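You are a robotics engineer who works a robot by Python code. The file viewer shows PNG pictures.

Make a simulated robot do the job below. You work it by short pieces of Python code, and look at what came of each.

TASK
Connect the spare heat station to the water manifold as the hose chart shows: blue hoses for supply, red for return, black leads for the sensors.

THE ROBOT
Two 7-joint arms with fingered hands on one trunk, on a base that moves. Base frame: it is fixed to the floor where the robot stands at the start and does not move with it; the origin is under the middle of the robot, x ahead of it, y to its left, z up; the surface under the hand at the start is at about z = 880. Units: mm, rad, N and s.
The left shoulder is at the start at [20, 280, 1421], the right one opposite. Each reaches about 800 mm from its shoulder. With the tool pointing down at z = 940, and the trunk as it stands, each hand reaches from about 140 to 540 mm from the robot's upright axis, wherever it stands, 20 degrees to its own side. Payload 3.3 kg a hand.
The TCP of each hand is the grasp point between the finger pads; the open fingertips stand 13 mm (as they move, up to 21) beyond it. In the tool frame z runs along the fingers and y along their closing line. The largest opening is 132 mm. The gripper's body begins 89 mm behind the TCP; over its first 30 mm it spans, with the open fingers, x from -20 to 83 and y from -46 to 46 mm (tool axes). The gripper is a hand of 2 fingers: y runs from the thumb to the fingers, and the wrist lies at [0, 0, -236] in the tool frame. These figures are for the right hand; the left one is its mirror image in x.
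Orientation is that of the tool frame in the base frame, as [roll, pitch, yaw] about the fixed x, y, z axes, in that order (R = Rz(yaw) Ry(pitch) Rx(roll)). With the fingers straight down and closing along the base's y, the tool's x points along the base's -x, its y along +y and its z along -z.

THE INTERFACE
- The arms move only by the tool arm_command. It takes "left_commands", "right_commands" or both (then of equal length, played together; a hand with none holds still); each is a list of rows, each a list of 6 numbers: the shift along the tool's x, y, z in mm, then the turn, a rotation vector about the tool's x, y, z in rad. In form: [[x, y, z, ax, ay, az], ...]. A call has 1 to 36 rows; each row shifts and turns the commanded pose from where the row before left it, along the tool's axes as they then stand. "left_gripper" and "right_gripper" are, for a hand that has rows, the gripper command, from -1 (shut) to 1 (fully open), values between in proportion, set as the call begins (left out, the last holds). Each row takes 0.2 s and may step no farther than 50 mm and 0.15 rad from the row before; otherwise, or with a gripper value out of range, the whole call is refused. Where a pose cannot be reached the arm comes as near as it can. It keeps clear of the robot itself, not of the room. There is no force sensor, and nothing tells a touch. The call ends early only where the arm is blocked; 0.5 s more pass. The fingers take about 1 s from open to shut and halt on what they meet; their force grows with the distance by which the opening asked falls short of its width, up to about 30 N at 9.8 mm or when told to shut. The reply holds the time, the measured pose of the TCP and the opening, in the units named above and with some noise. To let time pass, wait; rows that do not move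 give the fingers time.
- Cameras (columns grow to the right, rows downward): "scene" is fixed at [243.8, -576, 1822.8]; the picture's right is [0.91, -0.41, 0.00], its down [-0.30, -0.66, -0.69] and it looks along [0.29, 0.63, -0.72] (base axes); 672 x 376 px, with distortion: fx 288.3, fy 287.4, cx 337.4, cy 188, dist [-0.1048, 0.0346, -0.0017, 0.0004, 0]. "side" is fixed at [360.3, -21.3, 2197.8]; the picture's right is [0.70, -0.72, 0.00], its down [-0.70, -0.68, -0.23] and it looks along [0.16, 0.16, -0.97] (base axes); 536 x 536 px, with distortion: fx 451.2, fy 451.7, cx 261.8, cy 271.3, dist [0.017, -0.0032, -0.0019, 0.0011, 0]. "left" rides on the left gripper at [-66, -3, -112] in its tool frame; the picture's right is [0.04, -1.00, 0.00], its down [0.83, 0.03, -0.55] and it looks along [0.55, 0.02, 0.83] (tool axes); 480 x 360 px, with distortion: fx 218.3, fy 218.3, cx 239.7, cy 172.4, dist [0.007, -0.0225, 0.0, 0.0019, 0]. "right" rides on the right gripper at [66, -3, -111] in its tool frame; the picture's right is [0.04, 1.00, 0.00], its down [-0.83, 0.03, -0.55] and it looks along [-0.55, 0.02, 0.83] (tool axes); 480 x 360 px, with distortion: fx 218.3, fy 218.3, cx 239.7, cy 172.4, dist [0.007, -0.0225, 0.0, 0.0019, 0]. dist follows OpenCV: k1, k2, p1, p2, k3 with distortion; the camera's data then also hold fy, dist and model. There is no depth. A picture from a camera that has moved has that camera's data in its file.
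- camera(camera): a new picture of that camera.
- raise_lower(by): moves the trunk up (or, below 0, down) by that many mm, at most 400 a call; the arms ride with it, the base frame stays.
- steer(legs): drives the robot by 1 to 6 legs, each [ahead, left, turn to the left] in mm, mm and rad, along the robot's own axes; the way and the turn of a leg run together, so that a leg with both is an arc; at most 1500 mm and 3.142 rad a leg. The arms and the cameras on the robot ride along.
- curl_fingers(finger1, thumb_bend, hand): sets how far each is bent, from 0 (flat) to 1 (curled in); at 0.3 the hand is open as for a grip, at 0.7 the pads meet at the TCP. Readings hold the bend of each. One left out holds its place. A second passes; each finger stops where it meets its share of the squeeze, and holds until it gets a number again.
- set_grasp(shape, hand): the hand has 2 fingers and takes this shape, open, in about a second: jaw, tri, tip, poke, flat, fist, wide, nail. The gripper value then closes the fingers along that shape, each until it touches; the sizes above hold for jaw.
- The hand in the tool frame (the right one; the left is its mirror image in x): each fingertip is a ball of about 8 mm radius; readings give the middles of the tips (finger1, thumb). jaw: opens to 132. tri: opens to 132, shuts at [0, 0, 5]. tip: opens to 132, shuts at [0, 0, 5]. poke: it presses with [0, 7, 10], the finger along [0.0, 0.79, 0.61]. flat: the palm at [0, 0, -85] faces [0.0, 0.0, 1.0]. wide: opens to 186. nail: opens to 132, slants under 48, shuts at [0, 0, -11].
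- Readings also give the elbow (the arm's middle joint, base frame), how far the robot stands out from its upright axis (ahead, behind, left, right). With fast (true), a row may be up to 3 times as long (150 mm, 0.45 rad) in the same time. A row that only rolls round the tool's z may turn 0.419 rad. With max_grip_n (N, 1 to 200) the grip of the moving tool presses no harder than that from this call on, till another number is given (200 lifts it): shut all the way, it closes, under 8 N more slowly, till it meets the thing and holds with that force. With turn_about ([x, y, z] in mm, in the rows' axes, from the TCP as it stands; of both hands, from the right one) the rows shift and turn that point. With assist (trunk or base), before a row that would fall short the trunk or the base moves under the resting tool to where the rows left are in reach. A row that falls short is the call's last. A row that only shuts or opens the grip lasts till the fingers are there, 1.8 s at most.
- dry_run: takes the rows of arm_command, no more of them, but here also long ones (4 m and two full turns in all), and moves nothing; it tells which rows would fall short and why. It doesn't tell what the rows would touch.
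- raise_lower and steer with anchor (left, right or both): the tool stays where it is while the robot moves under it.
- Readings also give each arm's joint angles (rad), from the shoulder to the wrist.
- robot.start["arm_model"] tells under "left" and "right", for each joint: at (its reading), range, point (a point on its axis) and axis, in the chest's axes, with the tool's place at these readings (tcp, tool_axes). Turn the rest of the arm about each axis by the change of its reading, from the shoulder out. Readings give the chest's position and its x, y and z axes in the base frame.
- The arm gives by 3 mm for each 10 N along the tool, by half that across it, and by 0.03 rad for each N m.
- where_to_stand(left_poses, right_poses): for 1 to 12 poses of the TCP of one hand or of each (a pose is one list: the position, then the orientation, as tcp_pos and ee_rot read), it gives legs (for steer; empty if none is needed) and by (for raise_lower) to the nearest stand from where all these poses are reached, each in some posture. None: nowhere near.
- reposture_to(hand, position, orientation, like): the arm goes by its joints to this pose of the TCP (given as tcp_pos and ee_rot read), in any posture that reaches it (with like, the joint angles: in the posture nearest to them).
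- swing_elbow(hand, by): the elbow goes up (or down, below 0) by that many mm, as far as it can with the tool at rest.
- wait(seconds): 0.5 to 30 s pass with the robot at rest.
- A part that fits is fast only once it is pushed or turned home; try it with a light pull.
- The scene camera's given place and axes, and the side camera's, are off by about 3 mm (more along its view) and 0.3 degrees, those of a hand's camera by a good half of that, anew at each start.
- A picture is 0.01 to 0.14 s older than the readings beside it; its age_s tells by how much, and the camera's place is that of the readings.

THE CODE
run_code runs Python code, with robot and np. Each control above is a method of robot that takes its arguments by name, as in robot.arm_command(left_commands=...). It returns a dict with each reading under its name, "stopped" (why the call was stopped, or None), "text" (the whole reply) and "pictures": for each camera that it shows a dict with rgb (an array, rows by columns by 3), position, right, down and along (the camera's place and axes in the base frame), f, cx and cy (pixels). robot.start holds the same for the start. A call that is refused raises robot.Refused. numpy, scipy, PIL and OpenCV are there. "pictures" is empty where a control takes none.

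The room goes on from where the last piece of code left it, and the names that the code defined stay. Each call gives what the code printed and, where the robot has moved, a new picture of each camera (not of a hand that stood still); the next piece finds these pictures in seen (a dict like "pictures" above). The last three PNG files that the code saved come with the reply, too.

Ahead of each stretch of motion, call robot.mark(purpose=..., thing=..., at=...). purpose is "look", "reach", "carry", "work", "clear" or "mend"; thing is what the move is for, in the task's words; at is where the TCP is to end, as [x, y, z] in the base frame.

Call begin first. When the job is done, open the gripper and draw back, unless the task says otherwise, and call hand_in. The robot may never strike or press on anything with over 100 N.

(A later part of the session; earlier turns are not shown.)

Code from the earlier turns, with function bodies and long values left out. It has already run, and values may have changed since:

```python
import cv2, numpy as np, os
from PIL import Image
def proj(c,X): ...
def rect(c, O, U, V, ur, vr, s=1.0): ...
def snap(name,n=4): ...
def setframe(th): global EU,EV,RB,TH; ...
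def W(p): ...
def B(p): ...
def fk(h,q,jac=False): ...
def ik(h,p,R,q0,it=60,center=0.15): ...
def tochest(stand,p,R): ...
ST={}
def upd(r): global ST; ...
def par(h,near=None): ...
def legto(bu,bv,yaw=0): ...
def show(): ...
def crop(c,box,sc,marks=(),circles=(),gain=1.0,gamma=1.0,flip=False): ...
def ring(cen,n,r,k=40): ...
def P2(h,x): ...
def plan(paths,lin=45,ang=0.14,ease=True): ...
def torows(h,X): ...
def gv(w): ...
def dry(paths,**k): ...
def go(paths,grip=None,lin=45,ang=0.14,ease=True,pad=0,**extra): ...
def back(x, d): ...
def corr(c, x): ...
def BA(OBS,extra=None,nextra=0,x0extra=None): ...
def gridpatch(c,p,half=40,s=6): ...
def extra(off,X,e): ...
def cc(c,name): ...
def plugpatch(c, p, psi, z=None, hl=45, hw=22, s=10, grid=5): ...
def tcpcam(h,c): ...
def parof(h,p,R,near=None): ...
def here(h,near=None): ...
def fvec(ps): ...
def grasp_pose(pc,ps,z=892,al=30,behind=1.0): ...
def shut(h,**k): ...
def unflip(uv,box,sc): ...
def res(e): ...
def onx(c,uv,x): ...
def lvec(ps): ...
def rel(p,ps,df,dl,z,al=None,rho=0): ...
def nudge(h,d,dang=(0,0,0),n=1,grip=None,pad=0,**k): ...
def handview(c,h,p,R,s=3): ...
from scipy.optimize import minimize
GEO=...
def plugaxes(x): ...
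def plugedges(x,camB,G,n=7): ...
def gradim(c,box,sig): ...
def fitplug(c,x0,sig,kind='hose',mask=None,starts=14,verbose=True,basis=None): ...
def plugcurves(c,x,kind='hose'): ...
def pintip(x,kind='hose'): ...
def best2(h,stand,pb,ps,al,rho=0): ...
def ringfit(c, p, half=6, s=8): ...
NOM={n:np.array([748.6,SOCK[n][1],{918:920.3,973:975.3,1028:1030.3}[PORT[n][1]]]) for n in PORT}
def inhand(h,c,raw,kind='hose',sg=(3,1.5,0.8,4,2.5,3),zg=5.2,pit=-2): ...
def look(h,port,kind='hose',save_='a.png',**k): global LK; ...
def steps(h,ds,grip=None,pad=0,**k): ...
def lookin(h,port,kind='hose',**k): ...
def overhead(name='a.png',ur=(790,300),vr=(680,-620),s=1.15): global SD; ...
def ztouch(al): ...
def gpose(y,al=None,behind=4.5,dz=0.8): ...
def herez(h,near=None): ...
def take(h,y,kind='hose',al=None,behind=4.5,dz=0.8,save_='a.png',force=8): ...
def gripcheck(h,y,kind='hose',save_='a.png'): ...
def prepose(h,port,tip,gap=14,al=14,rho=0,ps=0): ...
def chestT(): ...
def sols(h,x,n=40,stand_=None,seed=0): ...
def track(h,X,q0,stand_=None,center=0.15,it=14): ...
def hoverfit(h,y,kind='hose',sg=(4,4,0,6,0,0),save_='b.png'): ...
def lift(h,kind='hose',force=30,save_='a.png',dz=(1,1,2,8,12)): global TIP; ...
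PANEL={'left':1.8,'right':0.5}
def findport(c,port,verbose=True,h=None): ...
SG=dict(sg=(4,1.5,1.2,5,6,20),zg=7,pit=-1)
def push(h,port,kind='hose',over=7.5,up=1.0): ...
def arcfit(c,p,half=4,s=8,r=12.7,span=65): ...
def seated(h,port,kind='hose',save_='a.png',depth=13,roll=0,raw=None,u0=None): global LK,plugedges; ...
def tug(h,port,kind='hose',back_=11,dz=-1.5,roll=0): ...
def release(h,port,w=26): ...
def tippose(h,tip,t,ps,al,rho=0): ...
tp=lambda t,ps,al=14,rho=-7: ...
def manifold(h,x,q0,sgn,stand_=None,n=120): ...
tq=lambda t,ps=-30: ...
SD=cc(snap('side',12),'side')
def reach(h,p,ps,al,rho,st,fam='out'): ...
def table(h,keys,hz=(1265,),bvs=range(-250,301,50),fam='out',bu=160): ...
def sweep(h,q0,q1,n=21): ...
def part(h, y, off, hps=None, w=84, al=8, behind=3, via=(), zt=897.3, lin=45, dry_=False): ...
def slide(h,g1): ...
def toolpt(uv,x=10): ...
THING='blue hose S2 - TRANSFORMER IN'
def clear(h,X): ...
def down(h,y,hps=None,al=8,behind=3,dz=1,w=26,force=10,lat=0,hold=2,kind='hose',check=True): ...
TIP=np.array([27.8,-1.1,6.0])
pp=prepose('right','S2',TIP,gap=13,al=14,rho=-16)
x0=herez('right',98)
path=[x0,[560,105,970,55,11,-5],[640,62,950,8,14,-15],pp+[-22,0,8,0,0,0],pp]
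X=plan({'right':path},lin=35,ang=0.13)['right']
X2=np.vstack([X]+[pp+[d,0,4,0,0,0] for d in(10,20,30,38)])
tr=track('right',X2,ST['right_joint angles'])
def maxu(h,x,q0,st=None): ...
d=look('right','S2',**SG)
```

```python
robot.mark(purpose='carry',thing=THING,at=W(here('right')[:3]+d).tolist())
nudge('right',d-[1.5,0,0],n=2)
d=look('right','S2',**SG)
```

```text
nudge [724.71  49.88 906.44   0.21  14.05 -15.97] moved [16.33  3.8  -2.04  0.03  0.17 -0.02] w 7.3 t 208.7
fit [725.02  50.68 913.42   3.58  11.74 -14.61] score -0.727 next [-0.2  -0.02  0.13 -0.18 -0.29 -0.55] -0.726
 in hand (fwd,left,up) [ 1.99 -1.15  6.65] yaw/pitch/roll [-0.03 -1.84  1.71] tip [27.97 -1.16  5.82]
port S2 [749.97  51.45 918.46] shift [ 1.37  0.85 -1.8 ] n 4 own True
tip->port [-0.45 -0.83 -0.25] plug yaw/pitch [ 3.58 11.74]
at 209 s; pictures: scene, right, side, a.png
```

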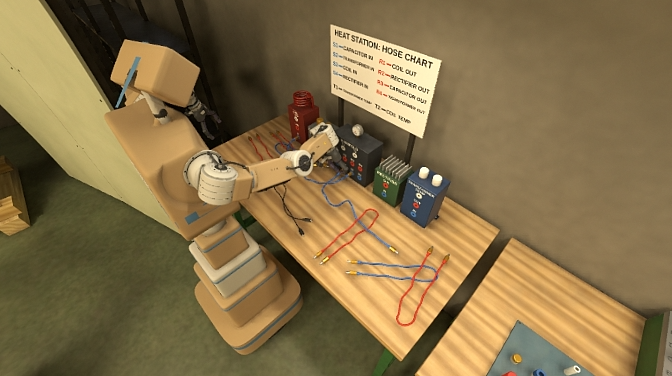

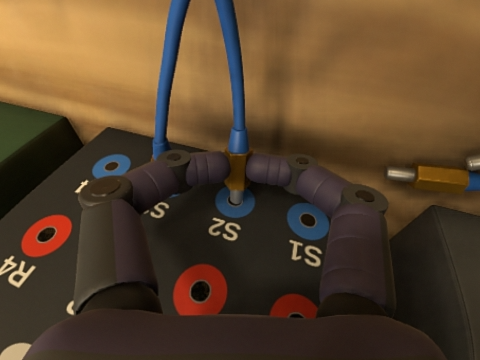

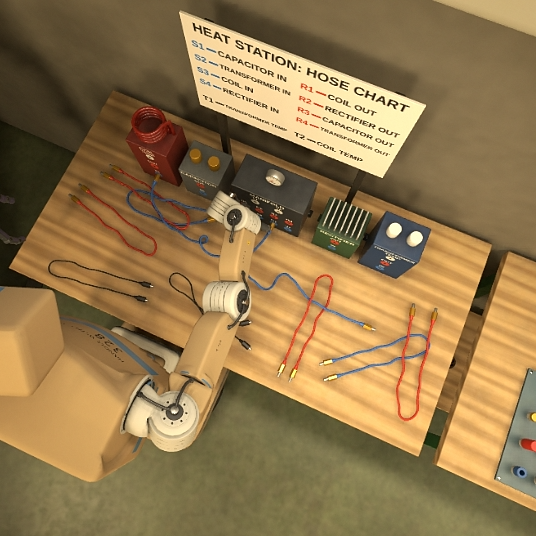

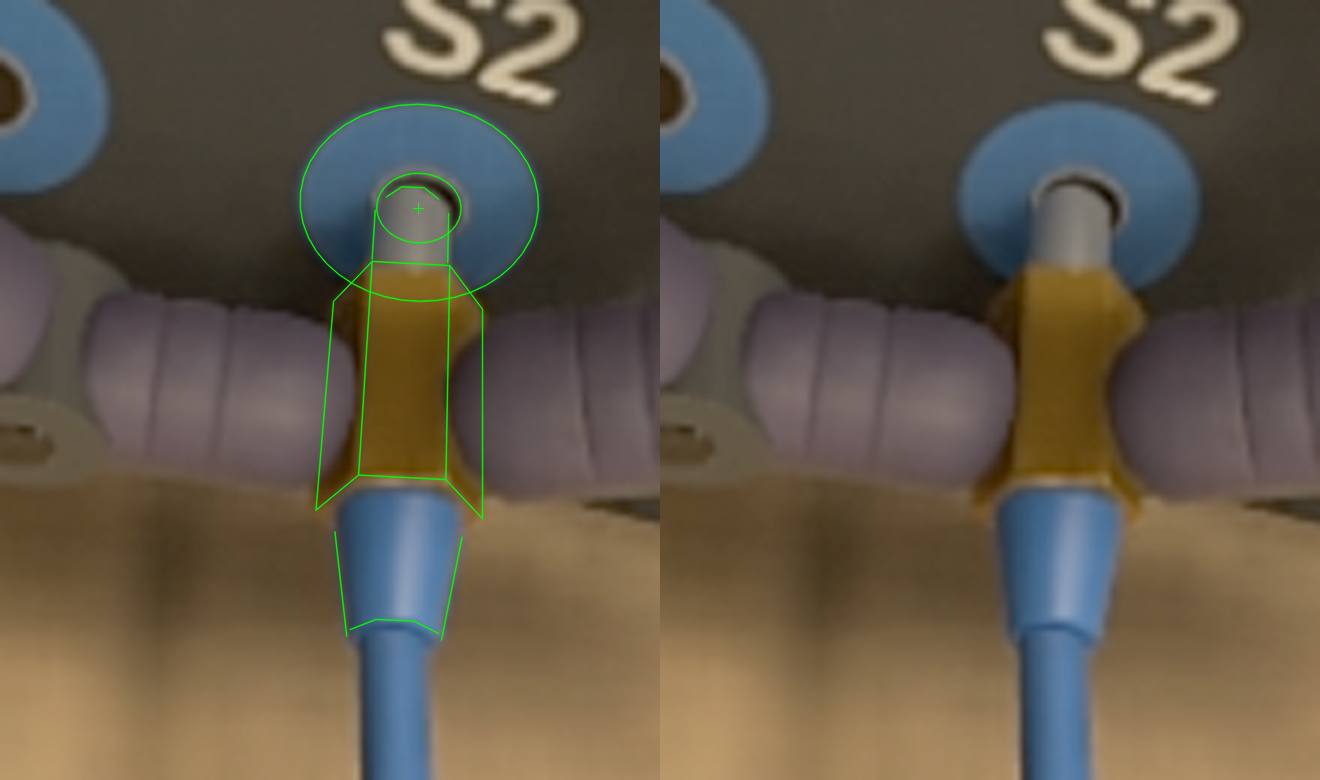

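```python
PANEL['right']=1.0
robot.mark(purpose='work',thing='push the blue plug into S2',at=W(here('right')[:3]+[14,0,5]).tolist())
push('right','S2',over=9)
```

```text
steps [739.92  49.72 912.81   0.23  13.79 -16.17] moved [15.21 -0.15  6.37  0.02 -0.27 -0.2 ] asked [22.55  0.76  6.04  0.    0.    0.  ] w 7.8 t 210.5
fit [732.89  50.46 923.31  -1.81  -0.27 -18.05] score -0.698 next [ 0.12  0.01 -0.08  0.22  0.4   1.06] -0.697
GAP body-panel 5.2 port [750.1   49.85 923.3 ] plug in hand [  4.38  -2.19 -11.67]
at 211 s; pictures: scene, right, side, a.png
```

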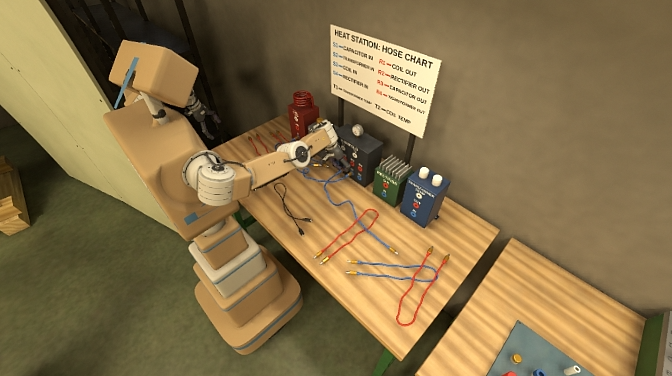

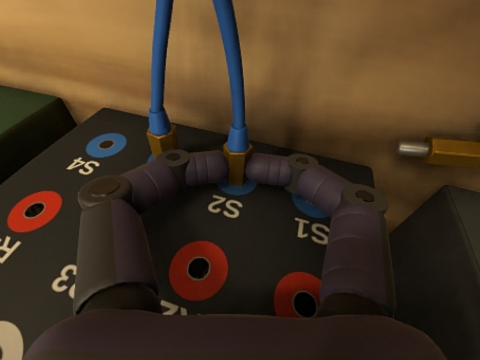

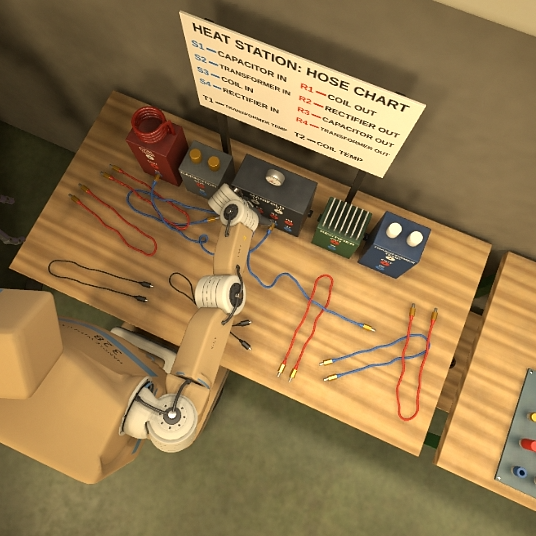

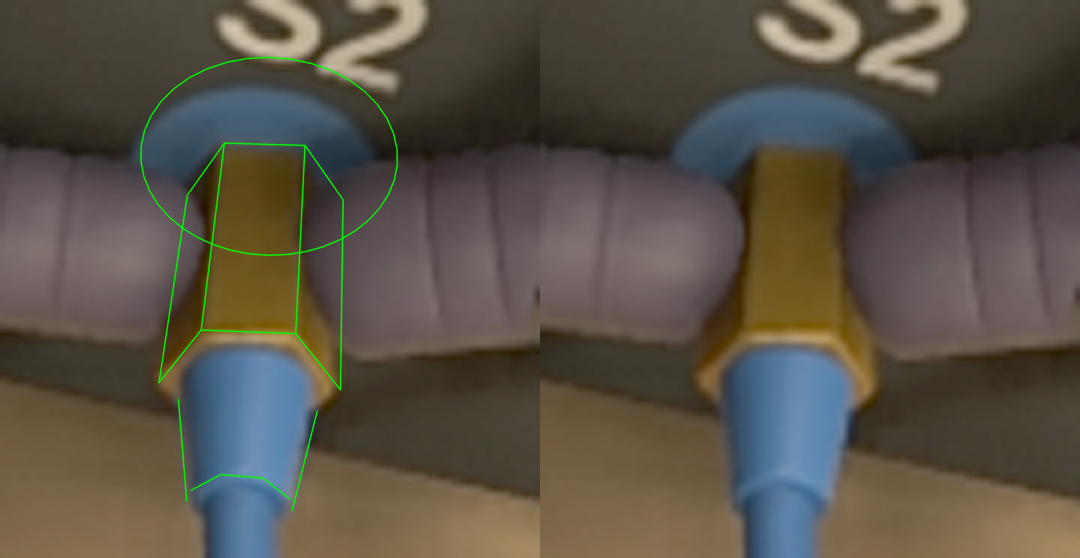

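```python
findport(LK['c'],'S2')
```

```text
   S1 [ 0.08 -0.25] r 13.25 s 0.48
   S2 [0.11 1.4 ] r 11.93 s 0.52
   S3 [1.33 3.43] r 13.37 s 0.48
   R1 [-0.51 -0.17] r 12.41 s 0.49
   R2 [-0.18 -0.07] r 12.61 s 0.87
   R3 [-6.54 -7.23] r 12.87 s 0.45
port S2 [750.7   50.23 919.96] shift [ 2.1  -0.58 -0.57] n 2 own True
at 211 s; pictures: none, as the robot has not moved
```

```python
OCC={'S3','coil_in'}
def handmask(h,c,raw,extra=()):
    p,R=tcpcam(h,raw);m=np.ones(c['rgb'].shape[:2],np.uint8);m[303:]=0
    def caps(a,b,ra,rb):
        for t in np.linspace(0,1,9):
            X=a+(b-a)*t;dz=(X-c['position'])@c['along']
            if dz>5: cv2.circle(m,tuple(np.round(proj(c,X)).astype(int)),int((ra+(rb-ra)*t)*c['f']/dz*1.12+2),0,-1)
    for t in ST[h+'_fingertips']:
        s=np.sign(t[1]);a=abs(t[1]);P=[np.array(t,float),np.array([0,s*(a+22),-16.]),np.array([0,s*(49+a*.42),-45.]),np.array([0,s*30,-92.])]
        P=[p+R@x for x in P];rr=[8.5,11,13,14]
        for i in range(3): caps(P[i],P[i+1],rr[i],rr[i+1])
    for a,b,r in extra: caps(W(a),W(b),r,r)
    return m
def panelfit(h,c,raw,port,plug=None,d0=None,show_=None):
    ex=[(NOM[n]-[3,0,0],NOM[n]-[40,0,0],7.5) for n in OCC if np.linalg.norm(NOM[n]-NOM[port])<160]
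    if plug is not None: ex.append(plug)
    m=handmask(h,c,raw,ex);P=[];N=[];t=np.linspace(0,2*np.pi,48,endpoint=False);circ=np.c_[0*t,np.cos(t),np.sin(t)];ids=[]
    for i,(n,q) in enumerate(NOM.items()):
        if np.linalg.norm(q-NOM[port])>135: continue
        P.append(q+12.7*circ);N.append(circ);ids+=[i]*48
    P=np.vstack(P);N=np.vstack(N);ids=np.array(ids);d0=np.array([PANEL[h],.8,-.8]) if d0 is None else d0
    uv=proj(c,W(P+d0));k=(uv[:,0]>8)&(uv[:,0]<471)&(uv[:,1]>8)&(uv[:,1]<350)&((W(P)-c['position'])@c['along']>20)
    k[k]=m[uv[k,1].astype(int),uv[k,0].astype(int)]>0;P,N,ids=P[k],N[k],ids[k]
    im=np.sqrt(c['rgb'].astype(np.float32)/255);ims={s:cv2.GaussianBlur(im,(0,0),s) for s in(1.6,0.6)}
    def samp(I,X): q=proj(c,W(X)).astype(np.float32)[None];return cv2.remap(I,q[...,0],q[...,1],cv2.INTER_CUBIC)[0]
    col=np.array([[-1,0.2,1] if list(NOM)[i][0]=='S' or list(NOM)[i].endswith('_in') else [1,-.3,-.5] if list(NOM)[i][0]=='R' or list(NOM)[i].endswith('_out') else [.6,.6,.6] for i in ids],float)
    def sc(d,s,e):
        g=samp(ims[s],P+d-e*N)-samp(ims[s],P+d+e*N);v=np.linalg.norm(g,axis=1)*((g*col).sum(1)>-0.01)
        return -np.mean(np.sqrt(v+1e-4))+0.0004*((d[0]-PANEL[h])/1.5)**2
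    g=np.arange(-4,4.1,1.);d=min((d0+[0,a,b] for a in g for b in g),key=lambda d:sc(d,1.6,1.2))
    for s,e,st in((1.6,1.0,.6),(0.6,.45,.25)):
        d=minimize(sc,d,args=(s,e),method='Nelder-Mead',options=dict(initial_simplex=np.vstack([d,d+st*np.eye(3)]),xatol=.02,fatol=1e-6)).x
    print('panel shift',d,'pts',len(P),'rings',len(set(ids)))
    if show_:
        a=crop(c,(0,60,480,330),3,gamma=0.6);a[cv2.resize(m[60:330],None,fx=3,fy=3,interpolation=0)==0]//=2
        for q in (proj(c,W(P+d))-[0,60]+.5)*3-.5: cv2.circle(a,tuple(np.round(q).astype(int)),1,(0,255,0),-1)
        Image.fromarray(a[::-1,::-1].copy()).save(show_)
    return NOM[port]+d
_arc=arcfit
def seated(h,port,kind='hose',save_='a.png',depth=13,roll=0,raw=None,show_=None):
    global LK,plugedges
    raw=raw or snap(h,4);c=cc(raw,h);G=GEO[kind];L=G['Lb']/2+G['Lp']
    pp=panelfit(h,c,raw,port,(NOM[port]-[5,0,1],NOM[port]-[45,0,1],8),show_=show_)
    p,R=tcpcam(h,raw);T=[np.array(t) for t in ST[h+'_fingertips']]
    bl=[proj(c,p+R@(t+[0,np.sign(t[1])*o,0])) for t in T for o in(0,7)];hole=proj(c,W(pp))
    def mask(pts):
        m=np.ones(pts.shape[:2])
        for b in bl: m*=np.linalg.norm(pts-b,axis=2)>17
        return m
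    arm=L-depth;Bm=np.eye(6);Bm[1,3]=-arm*np.pi/180;Bm[2,4]=-arm*np.pi/180;pe=plugedges
    def nopin(x,camB,G_,n=7):
        A,Bq,w=pe(x,camB,G_);ax=plugaxes(x)[:,0];k=np.maximum((A-x[:3])@ax,(Bq-x[:3])@ax)<G_['Lb']/2+.1;return A[k],Bq[k],w[k]
    plugedges=nopin
    try:
        y=fitplug(c,np.r_[pp-[arm,0,0],0,0,roll],[2.5,0.4,0.15,1.5,1,14],kind,mask,basis=Bm);cur=plugcurves(c,y,kind)
    finally: plugedges=pe
    gap=pp[0]-y[0]-G['Lb']/2;print('GAP body-panel %.1f'%gap,'port',pp,'plug in hand',R.T@(W(y[:3])-p));LK=dict(c=c,raw=raw,y=y,pp=pp,gap=gap)
    u,v=np.round(hole).astype(int);u=int(np.clip(u,45,434));v=int(np.clip(v,65,330));bx=(u-45,v-65,u+45,v+28)
    Image.fromarray(np.hstack([crop(c,bx,6,[],cur+[ring(W(pp),EU,12.7)],gamma=0.6,flip=True),crop(c,bx,6,gamma=0.6,flip=True)])).save(save_)
    return gap
seated('right','S2',roll=-16,show_='b.png')
```

```text
panel shift [ 0.7  -0.28 -0.31] pts 179 rings 6
fit [736.23  50.25 920.03   0.53  -0.22 -14.4 ] score -0.748 next [-0.05 -0.01  0.03 -0.12 -0.1  -0.09] -0.748
GAP body-panel 1.1 port [749.3   50.32 919.99] plug in hand [ 1.9  -1.49 -7.76]
at 211 s; pictures: b.png, a.png
```

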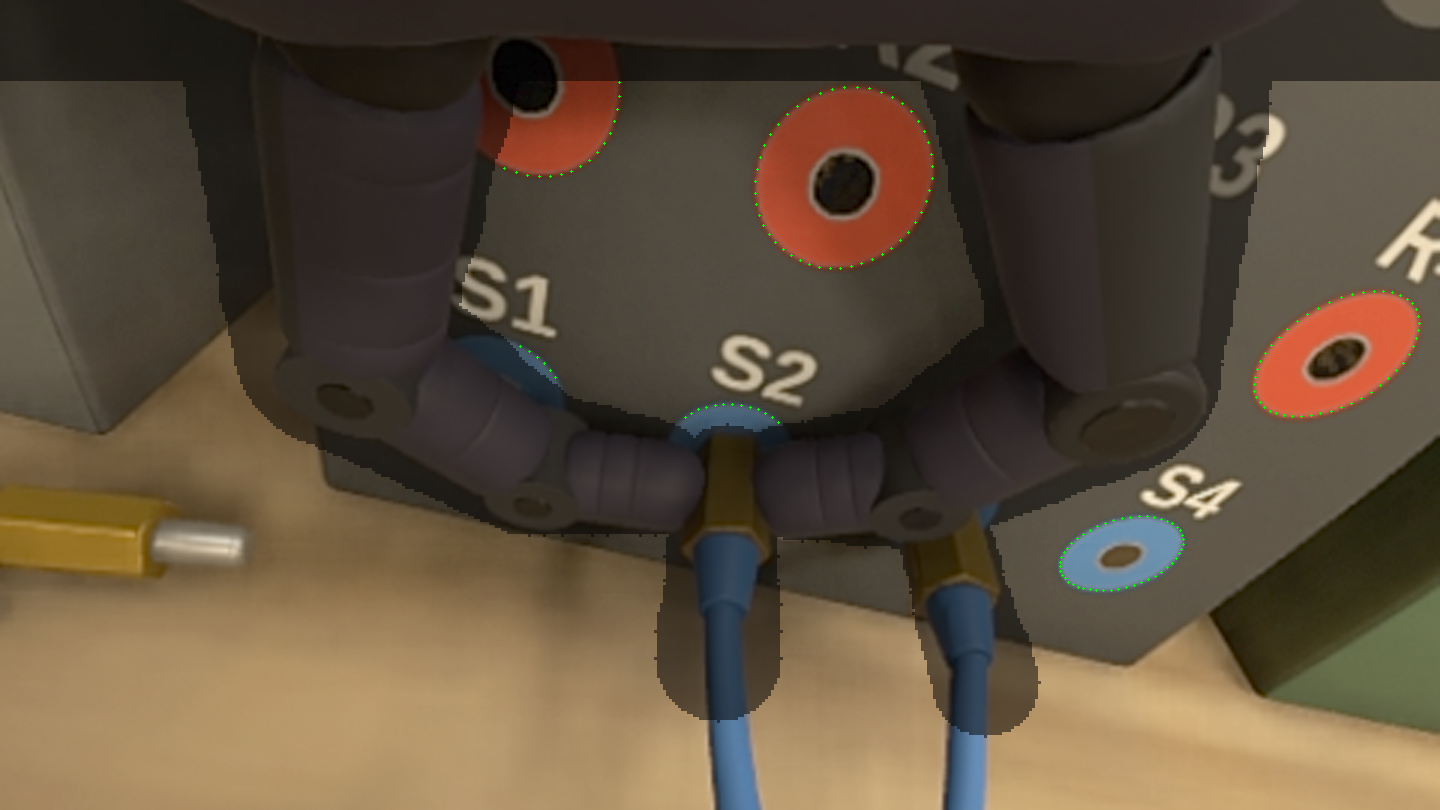

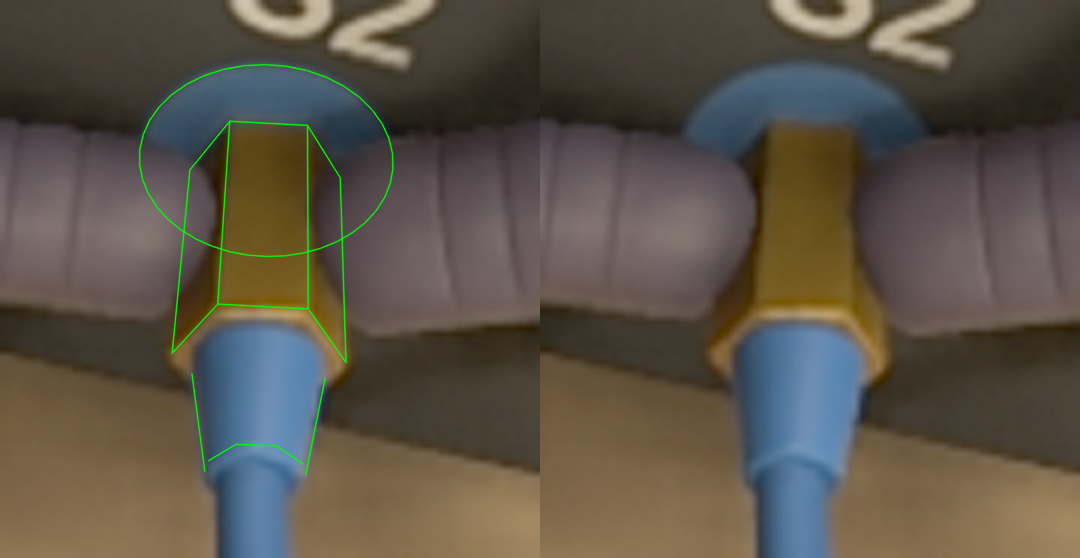

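```python
steps('right',[(1.5,0,-0.3),(1.5,0,-0.3)])
seated('right','S2',roll=-15)
```

```text
steps [743.23  51.37 913.21   0.27  13.62 -16.32] moved [ 3.31  1.65  0.4   0.04 -0.17 -0.15] asked [ 3.   0.  -0.6  0.   0.   0. ] w 7.8 t 211.2
panel shift [1.38 0.95 0.04] pts 169 rings 6
fit [736.97  51.48 920.41  -0.03  -0.26 -12.39] score -0.731 next [-0.03  0.03 -0.01  0.1   0.13  0.22] -0.730
GAP body-panel 1.0 port [749.98  51.55 920.34] plug in hand [ 4.45 -1.89 -8.23]
at 211 s; pictures: scene, side, a.png
```

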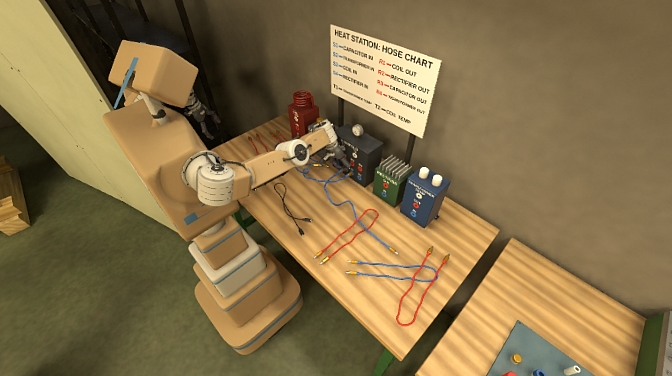

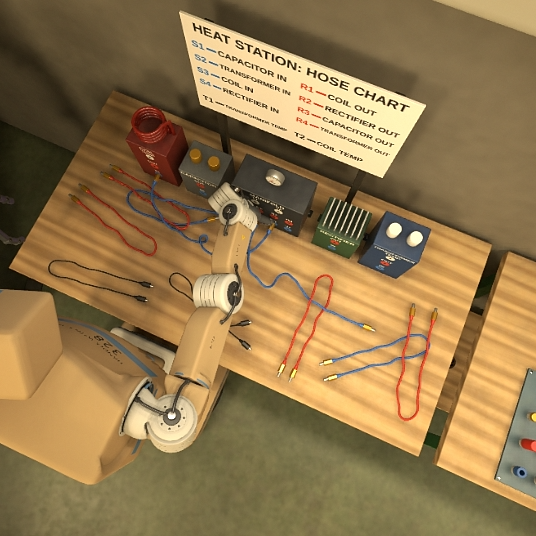

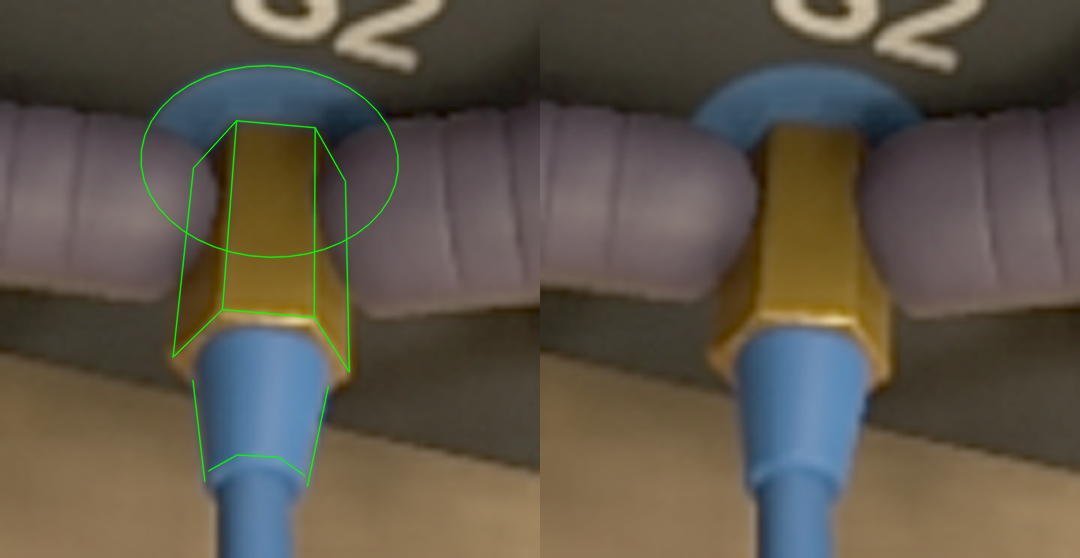

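```python
tug('right','S2',back_=14,dz=-1.5,roll=-14)
def gapof(h,port,kind='hose',raw=None,roll=0,save_='b.png'):
    raw=raw or LK['raw'];c=cc(raw,h);G=GEO[kind];global plugedges
    pp=panelfit(h,c,raw,port,(NOM[port]-[5,0,1],NOM[port]-[45,0,1],8));m=handmask(h,c,raw)
    def mask(pts): q=np.clip(pts.astype(int),0,[479,359]);return m[q[...,1],q[...,0]].astype(float)+1e-6
    arm=G['Lb']/2;Bm=np.eye(6);Bm[1,3]=-arm*np.pi/180;Bm[2,4]=-arm*np.pi/180;pe=plugedges
    def nopin(x,camB,G_,n=7):
        A,Bq,w=pe(x,camB,G_);ax=plugaxes(x)[:,0];k=np.maximum((A-x[:3])@ax,(Bq-x[:3])@ax)<G_['Lb']/2+.1;return A[k],Bq[k],w[k]
    plugedges=nopin
    try: y=fitplug(c,np.r_[pp-[arm+.5,0,0],0,0,roll],[2,0.3,0.15,1.2,.8,25],kind,mask,basis=Bm,verbose=False);cur=plugcurves(c,y,kind)
    finally: plugedges=pe
    gap=pp[0]-y[0]-arm;print(port,'gap %.1f'%gap,y[3:])
    u,v=np.round(proj(c,W(y[:3]))).astype(int);u=int(np.clip(u,45,434));v=int(np.clip(v,45,310));bx=(u-45,v-45,u+45,v+45)
    if save_: Image.fromarray(np.hstack([crop(c,bx,6,[],cur+[ring(W(pp),EU,12.7)],gamma=0.6,flip=True),crop(c,bx,6,gamma=0.6,flip=True)])).save(save_)
    return gap
gapof('right','S3')
```

```text
steps [738.11  52.51 913.35   0.06  14.29 -15.85] moved [-5.12  1.14  0.14 -0.21  0.67  0.47] asked [-14.    0.   -1.5   0.    0.    0. ] w 8.8 t 212.3
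panel shift [ 0.73  0.46 -1.2 ] pts 188 rings 6
fit [736.67  51.32 919.04  -0.35   0.46 -15.7 ] score -0.722 next [-0.01 -0.04  0.01 -0.16 -0.16 -0.35] -0.722
GAP body-panel 0.7 port [749.33  51.06 919.1 ] plug in hand [ 0.12 -2.7  -5.34]
panel shift [ 0.72  0.5  -1.19] pts 193 rings 6
S3 gap -0.5 [-1.79  0.53 11.11]
at 212 s; pictures: scene, right, side, a.png, b.png
```

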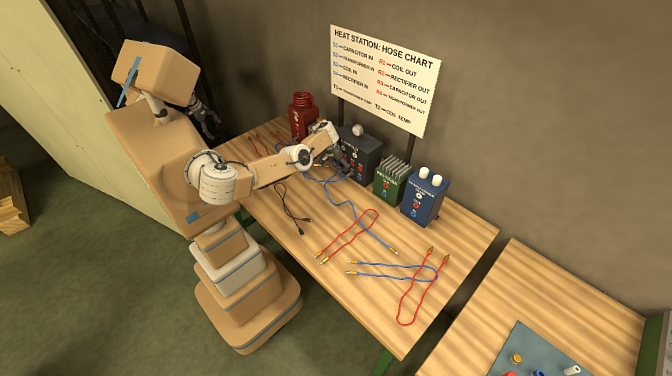

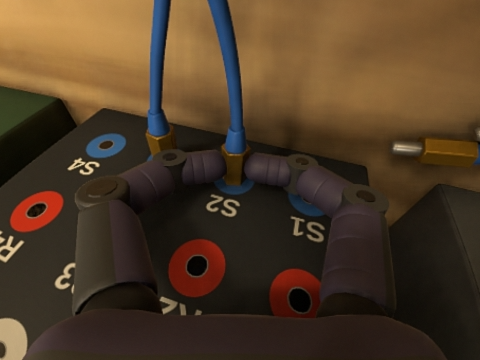

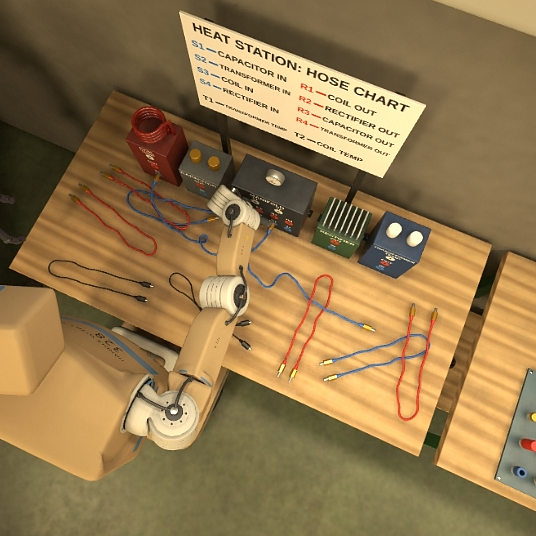

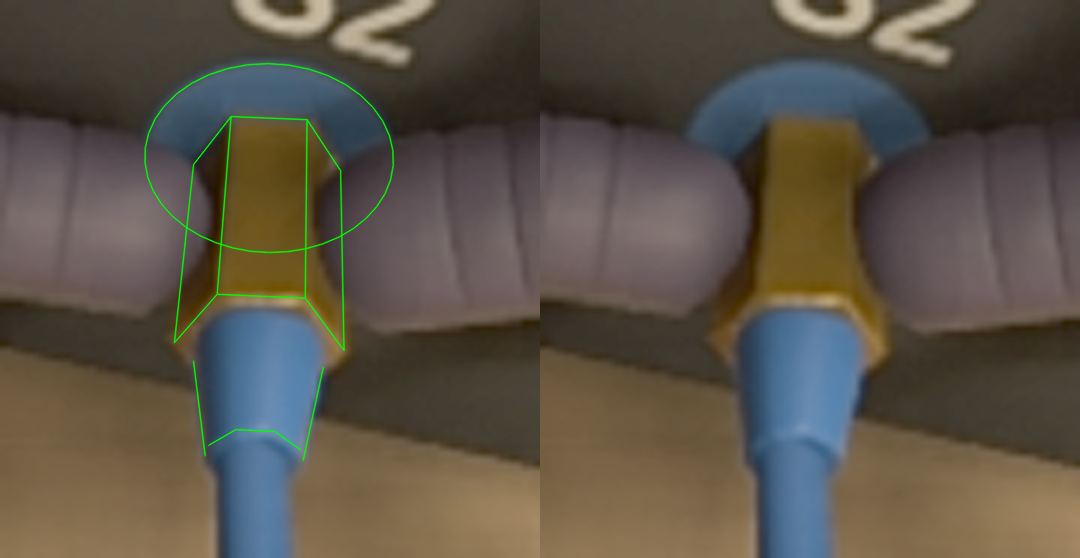

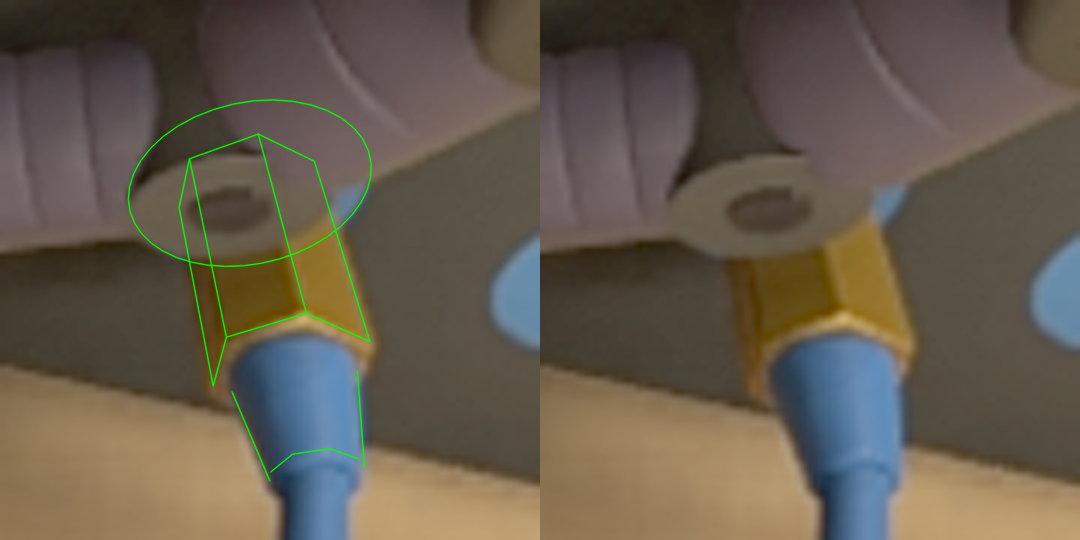

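```python
OCC.add('S2')
x0=here('right');robot.mark(purpose='clear',thing='plug in S2',at=W(x0[:3]+[-26,0,22]).tolist())
steps('right',[(0,0,0),(-4,1.5,7),(-10,1.5,9),(-10,0,4)],grip=gv(26))
raw=snap('right',8)
gapof('right','S2',raw=raw,roll=-14,save_='a.png');gapof('right','S3',raw=raw,roll=11,save_='b.png')
```

```text
steps [712.23  54.37 933.62   0.12  14.38 -15.94] moved [-25.88   1.86  20.27   0.06   0.09  -0.09] asked [-24.   3.  20.   0.   0.   0.] w 26.1 t 214.5
panel shift [ 1.43  0.37 -0.4 ] pts 198 rings 8
S2 gap 1.6 [  0.12   0.53 -17.56]
panel shift [ 1.35  0.38 -0.39] pts 199 rings 8
S3 gap -0.9 [-1.31  0.77  0.45]
at 214 s; pictures: scene, right, side, a.png, b.png
```

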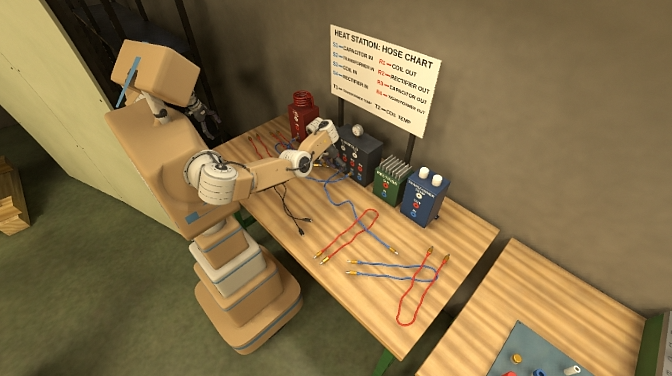

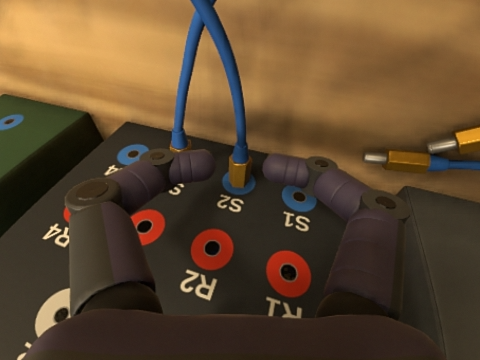

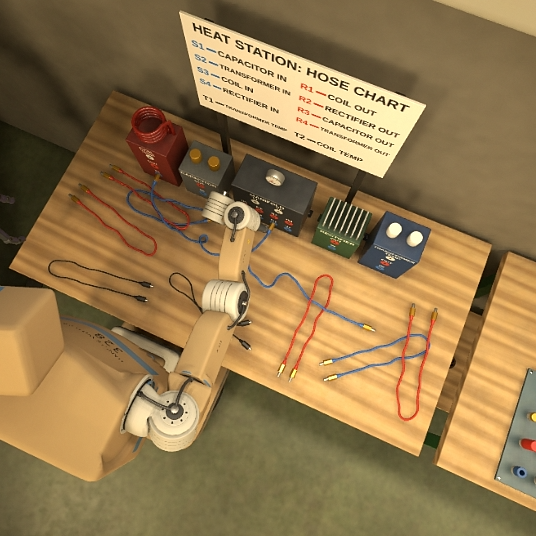

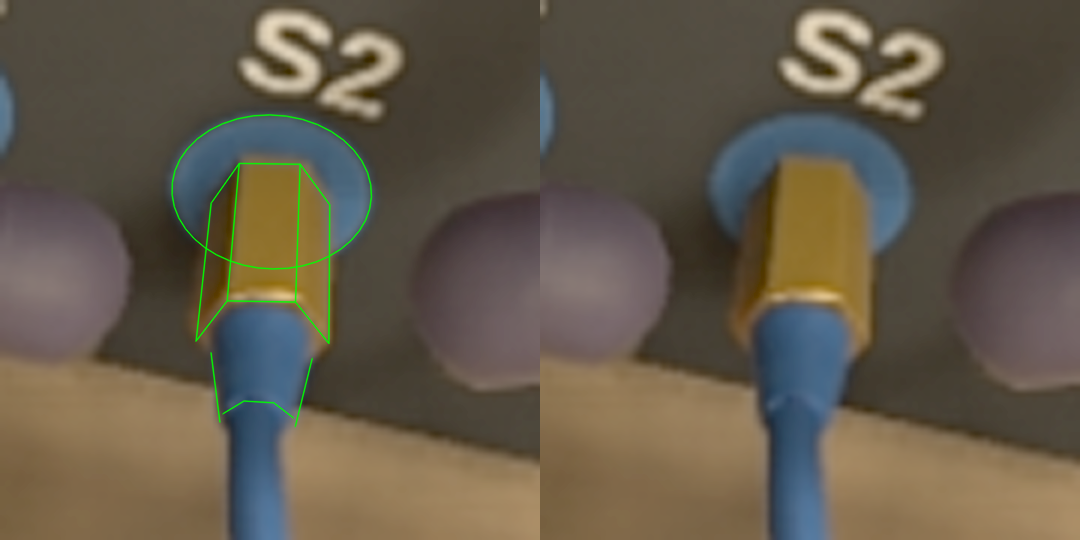

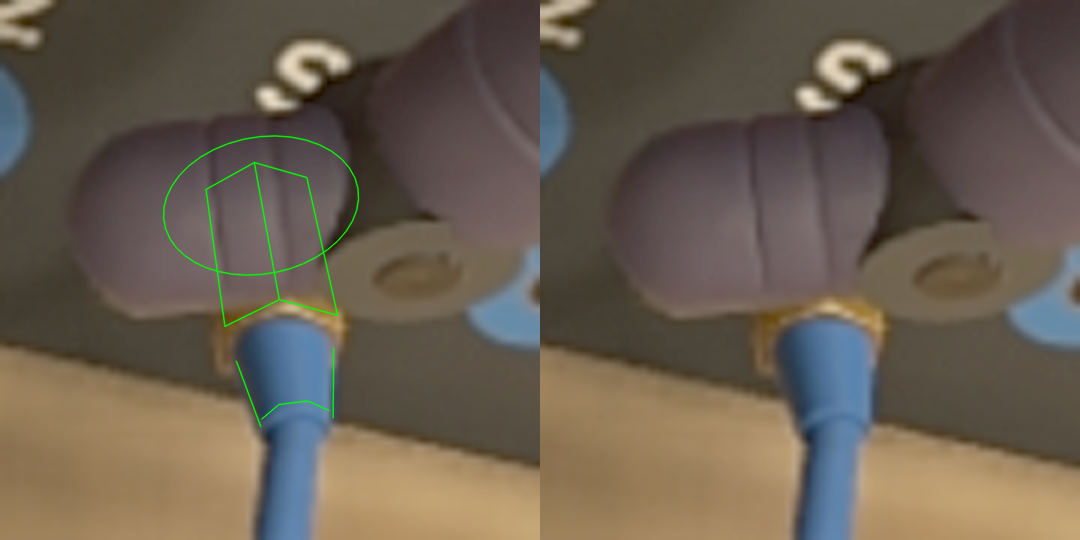

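```python
def sidebyside(h,raw,ports,ref,dzs=(6,4),s=16,save_='a.png'):
    c=cc(raw,h);d=panelfit(h,c,raw,ref,(NOM[ref]-[5,0,1],NOM[ref]-[45,0,1],8))-NOM[ref];ims=[]
    for dz in dzs:
        for n in ports:
            p=NOM[n]+d+[0,0,dz];im=rect(c,W(p),EV,EU,(10,-10),(6,-46),s).astype(float);im=np.clip(255*(im/255)**0.6*1.15,0,255).astype(np.uint8)
            for k in range(0,46,2):
                y_=int((6+k)*s);cv2.line(im,(0,y_),(22 if k%12==0 else 9,y_),(0,255,0),1);cv2.line(im,(im.shape[1]-(22 if k%12==0 else 9),y_),(im.shape[1],y_),(0,255,0),1)
            cv2.putText(im,'%s +%d'%(n,dz),(30,20),0,.6,(255,255,255),1);ims.append(im)
    Image.fromarray(np.hstack(ims)).save(save_)
rawS2=raw
sidebyside('right',raw,['S2','S3'],'S2')
```

```text
panel shift [ 1.43  0.37 -0.4 ] pts 198 rings 8
at 214 s; pictures: a.png
```

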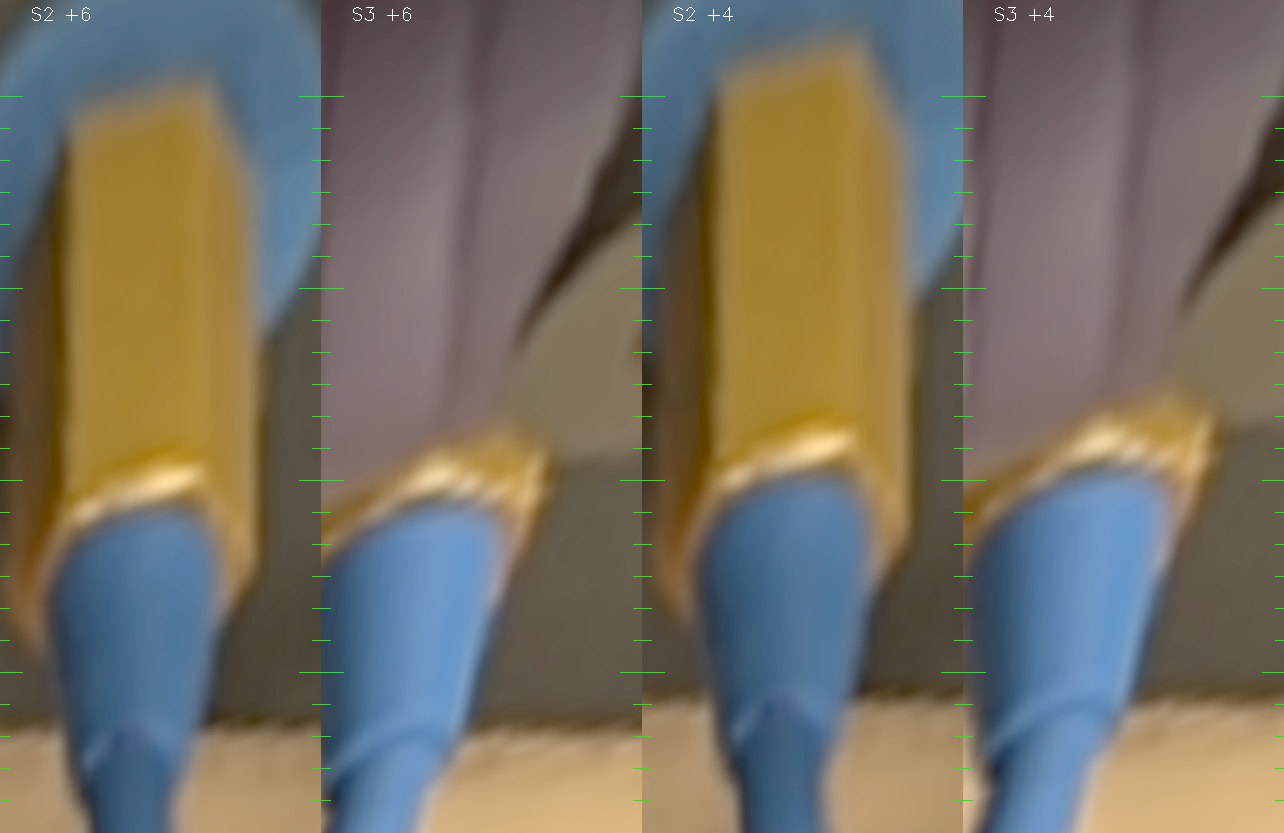

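```python
show();x=par('right');cp,cR=chestT()
for xx in (x,x+[0,0,0,0,3,0],x+[8,0,0,0,0,0]):
    m=manifold('right',xx,ST['right_joint angles'],-1 if ST['right_joint angles'][4]<0 else 1)
    m2=manifold('right',xx,ST['right_joint angles'],1)
    for mm in (m,m2): print(len(mm),mm[-1],'min J5',mm[:,4].min().round(2),B(cp+cR@fk('right',mm[-1])[2][3]).round(0))
overhead('b.png',(790,300),(250,-620),1.6)
```

```text
t 214.5 stand [157.56 255.09   0.53] chest [62.9, 298.8, 1273.6]
left [441.33 663.01 991.9  -49.67  14.99  11.83] w 93.3 q [ 0.56  1.54 -0.46  2.48 -1.39 -0.16  0.01] tips [[0.0, 55.6, 5.2], [0.5, -55.5, 5.0]]
right [713.28  52.79 931.5    0.18  14.25 -15.94] w 26.1 q [ 1.1  -0.04 -0.38  0.69 -1.27 -1.57 -0.09] tips [[0.3, 20.7, -11.4], [-0.2, -20.9, -11.3]]
44 [ 1.72 -0.18 -2.56  0.83 -0.98  0.39  1.11] min J5 -1.37 [ 463.   45. 1289.]
55 [ 1.13 -0.4  -0.06  0.44  1.33 -1.09 -2.56] min J5 -1.19 [ 431.   93. 1184.]
43 [ 1.76 -0.15 -2.56  0.98 -0.92  0.29  1.2 ] min J5 -1.42 [ 464.   36. 1303.]
56 [ 1.03 -0.39 -0.15  0.61  1.4  -1.13 -2.63] min J5 -1.25 [ 421.   92. 1159.]
19 [ 1.45 -0.21 -1.28  0.06 -1.23 -0.64  0.09] min J5 -1.26 [ 456.   65. 1247.]
52 [ 1.18 -0.4  -0.02  0.35  1.25 -1.06 -2.48] min J5 -1.1 [ 436.   91. 1195.]
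at 214 s; pictures: b.png
```

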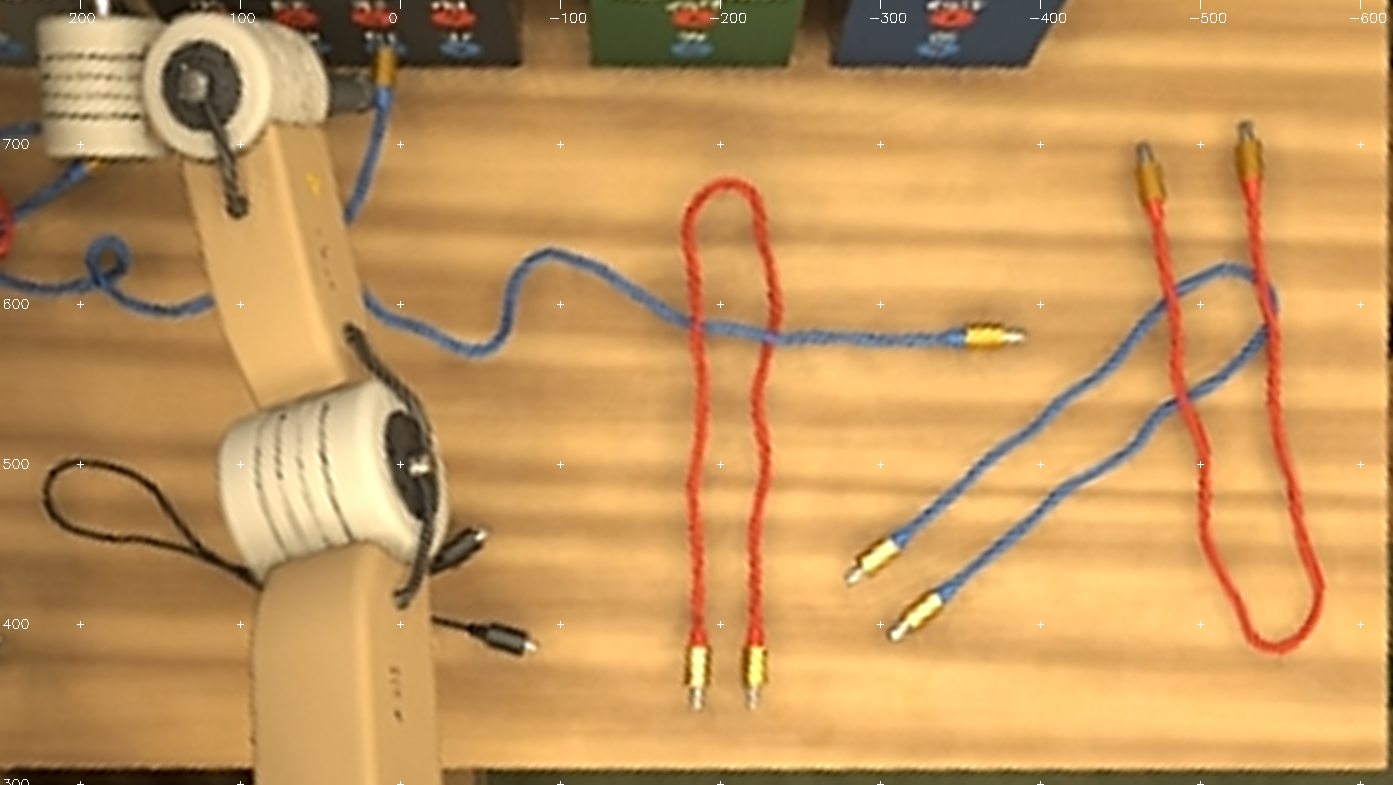

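```python
yO=fitplug(SD,[580,-365,887,-90,0,0],(3,3,0,4,0,0))
robot.mark(purpose='reach',thing=THING,at=W([580,-365,880]).tolist())
upd(robot.swing_elbow(hand='right',by=1258-ST['right_elbow'][2]));print(np.array(ST['right_joint angles']))
x0=here('right');hv=np.array([580,-362+195,935,-90,8,0.])
path=[x0,x0+[-30,0,45,-8,0,6],[600,-120,975,-70,8,0],hv]
r=dry({'right':path})
if 'every row' in r['text']:
    go({'right':path});upd(robot.steer(legs=[legto(159,60)]));show()
    y=hoverfit('right',yO,save_='a.png')
```

```text
fit [ 578.33 -363.16  887.    -87.8     0.      0.  ] score -0.769 next [ 0.04 -0.    0.   -0.15  0.    0.  ] -0.769
[ 1.54 -0.09 -1.89  0.56 -1.35 -0.13  0.66]
13 rows: every row is in reach
right fingertips at the last pose, as now bent (base frame): [[621.0, 49.0, 945.0], [582.0, 35.0, 945.0]]
right 13 rows -> [ 578.07 -169.16  934.2   -89.88    7.91   -0.09] err [-1.93 -2.16 -0.8   0.12 -0.09 -0.09] w 26.1 q [ 1.81  0.77 -2.14  1.48 -1.26  0.09  2.26]
t 222.3 stand [156.2   59.33  -0.16] chest [129.8, 115.1, 1274.4]
left [444.35 464.38 992.6  -50.18  14.94  11.89] w 93.3 q [ 0.54  1.54 -0.44  2.48 -1.39 -0.16  0.01] tips [[0.0, 55.6, 5.2], [0.5, -55.5, 5.0]]
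right [ 576.59 -366.15  933.9   -90.21    7.85   -0.03] w 26.1 q [ 1.8   0.77 -2.14  1.48 -1.26  0.09  2.26] tips [[0.3, 20.7, -11.4], [-0.2, -20.9, -11.3]]
fit [ 578.89 -364.53  887.    -87.55    0.      0.  ] score -0.715 next [-0.01  0.02  0.   -0.03  0.    0.  ] -0.714
at 222 s; pictures: scene, right, left, side, a.png
```

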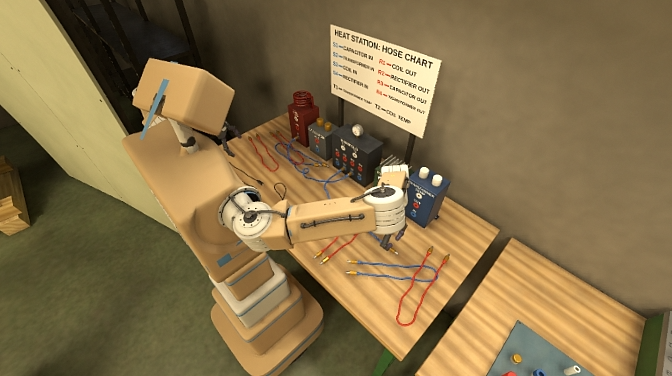

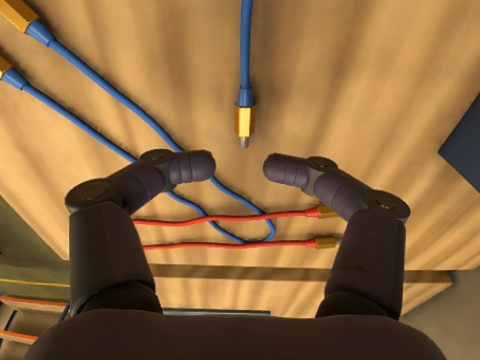

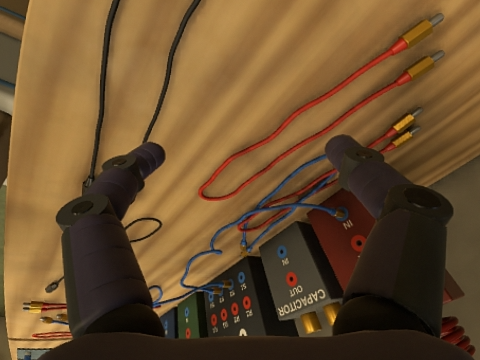

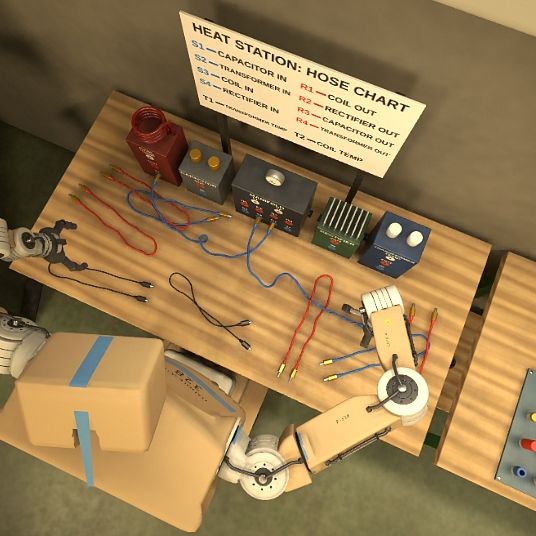

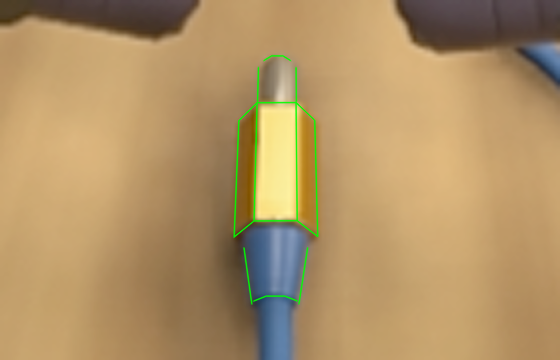

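```python
LAT={'right':1.0,'left':-1.0};DZ={'right':0.8,'left':1.6}
def take(h,y,kind='hose',al=8,behind=4,dz=None,force=10,lin=22):
    g=rel(y[:2],y[3],12*np.sin(np.radians(al))-behind,LAT[h],ztouch(al)+(DZ[h] if dz is None else dz),al)
    robot.mark(purpose='reach',thing=THING,at=W(g[:3]).tolist())
    go({h:[herez(h,g[3]),back(g,12),g]},lin=lin)
    shut(h,max_grip_n=force)
take('right',y)
robot.mark(purpose='carry',thing=THING,at=W([710,-331,912]).tolist())
lift('right')
```

```text
right 4 rows -> [ 578.32 -361.99  877.1   -87.57    8.02    0.03] err [-1.47  0.17 -0.72 -0.01  0.02  0.03] w 27.0 q [ 1.65  0.73 -2.15  1.39 -1.13  0.03  2.2 ]
shut w 17.0 [[0.6, 15.0, -10.3], [0.3, -15.6, -12.3]] t 224.0
steps [ 579.19 -361.85  900.44  -87.58    7.97    0.24] moved [ 1.4  -0.73 21.72 -0.09 -0.06  0.07] asked [ 0.  0. 24.  0.  0.  0.] w 8.7 t 225.4
fit [ 577.49 -366.1   907.48  -88.4     1.62   10.75] score -0.727 next [-0.   -0.14 -0.11  0.01  0.15  0.12] -0.727
 in hand (fwd,left,up) [ 5.11 -1.85  6.4 ] yaw/pitch/roll [-0.81 -6.34 10.4 ] tip [30.95 -2.22  3.52]
[[-0.2, 11.6, -13.2], [0.1, -13.2, -11.8]]
at 225 s; pictures: scene, right, side, a.png
```

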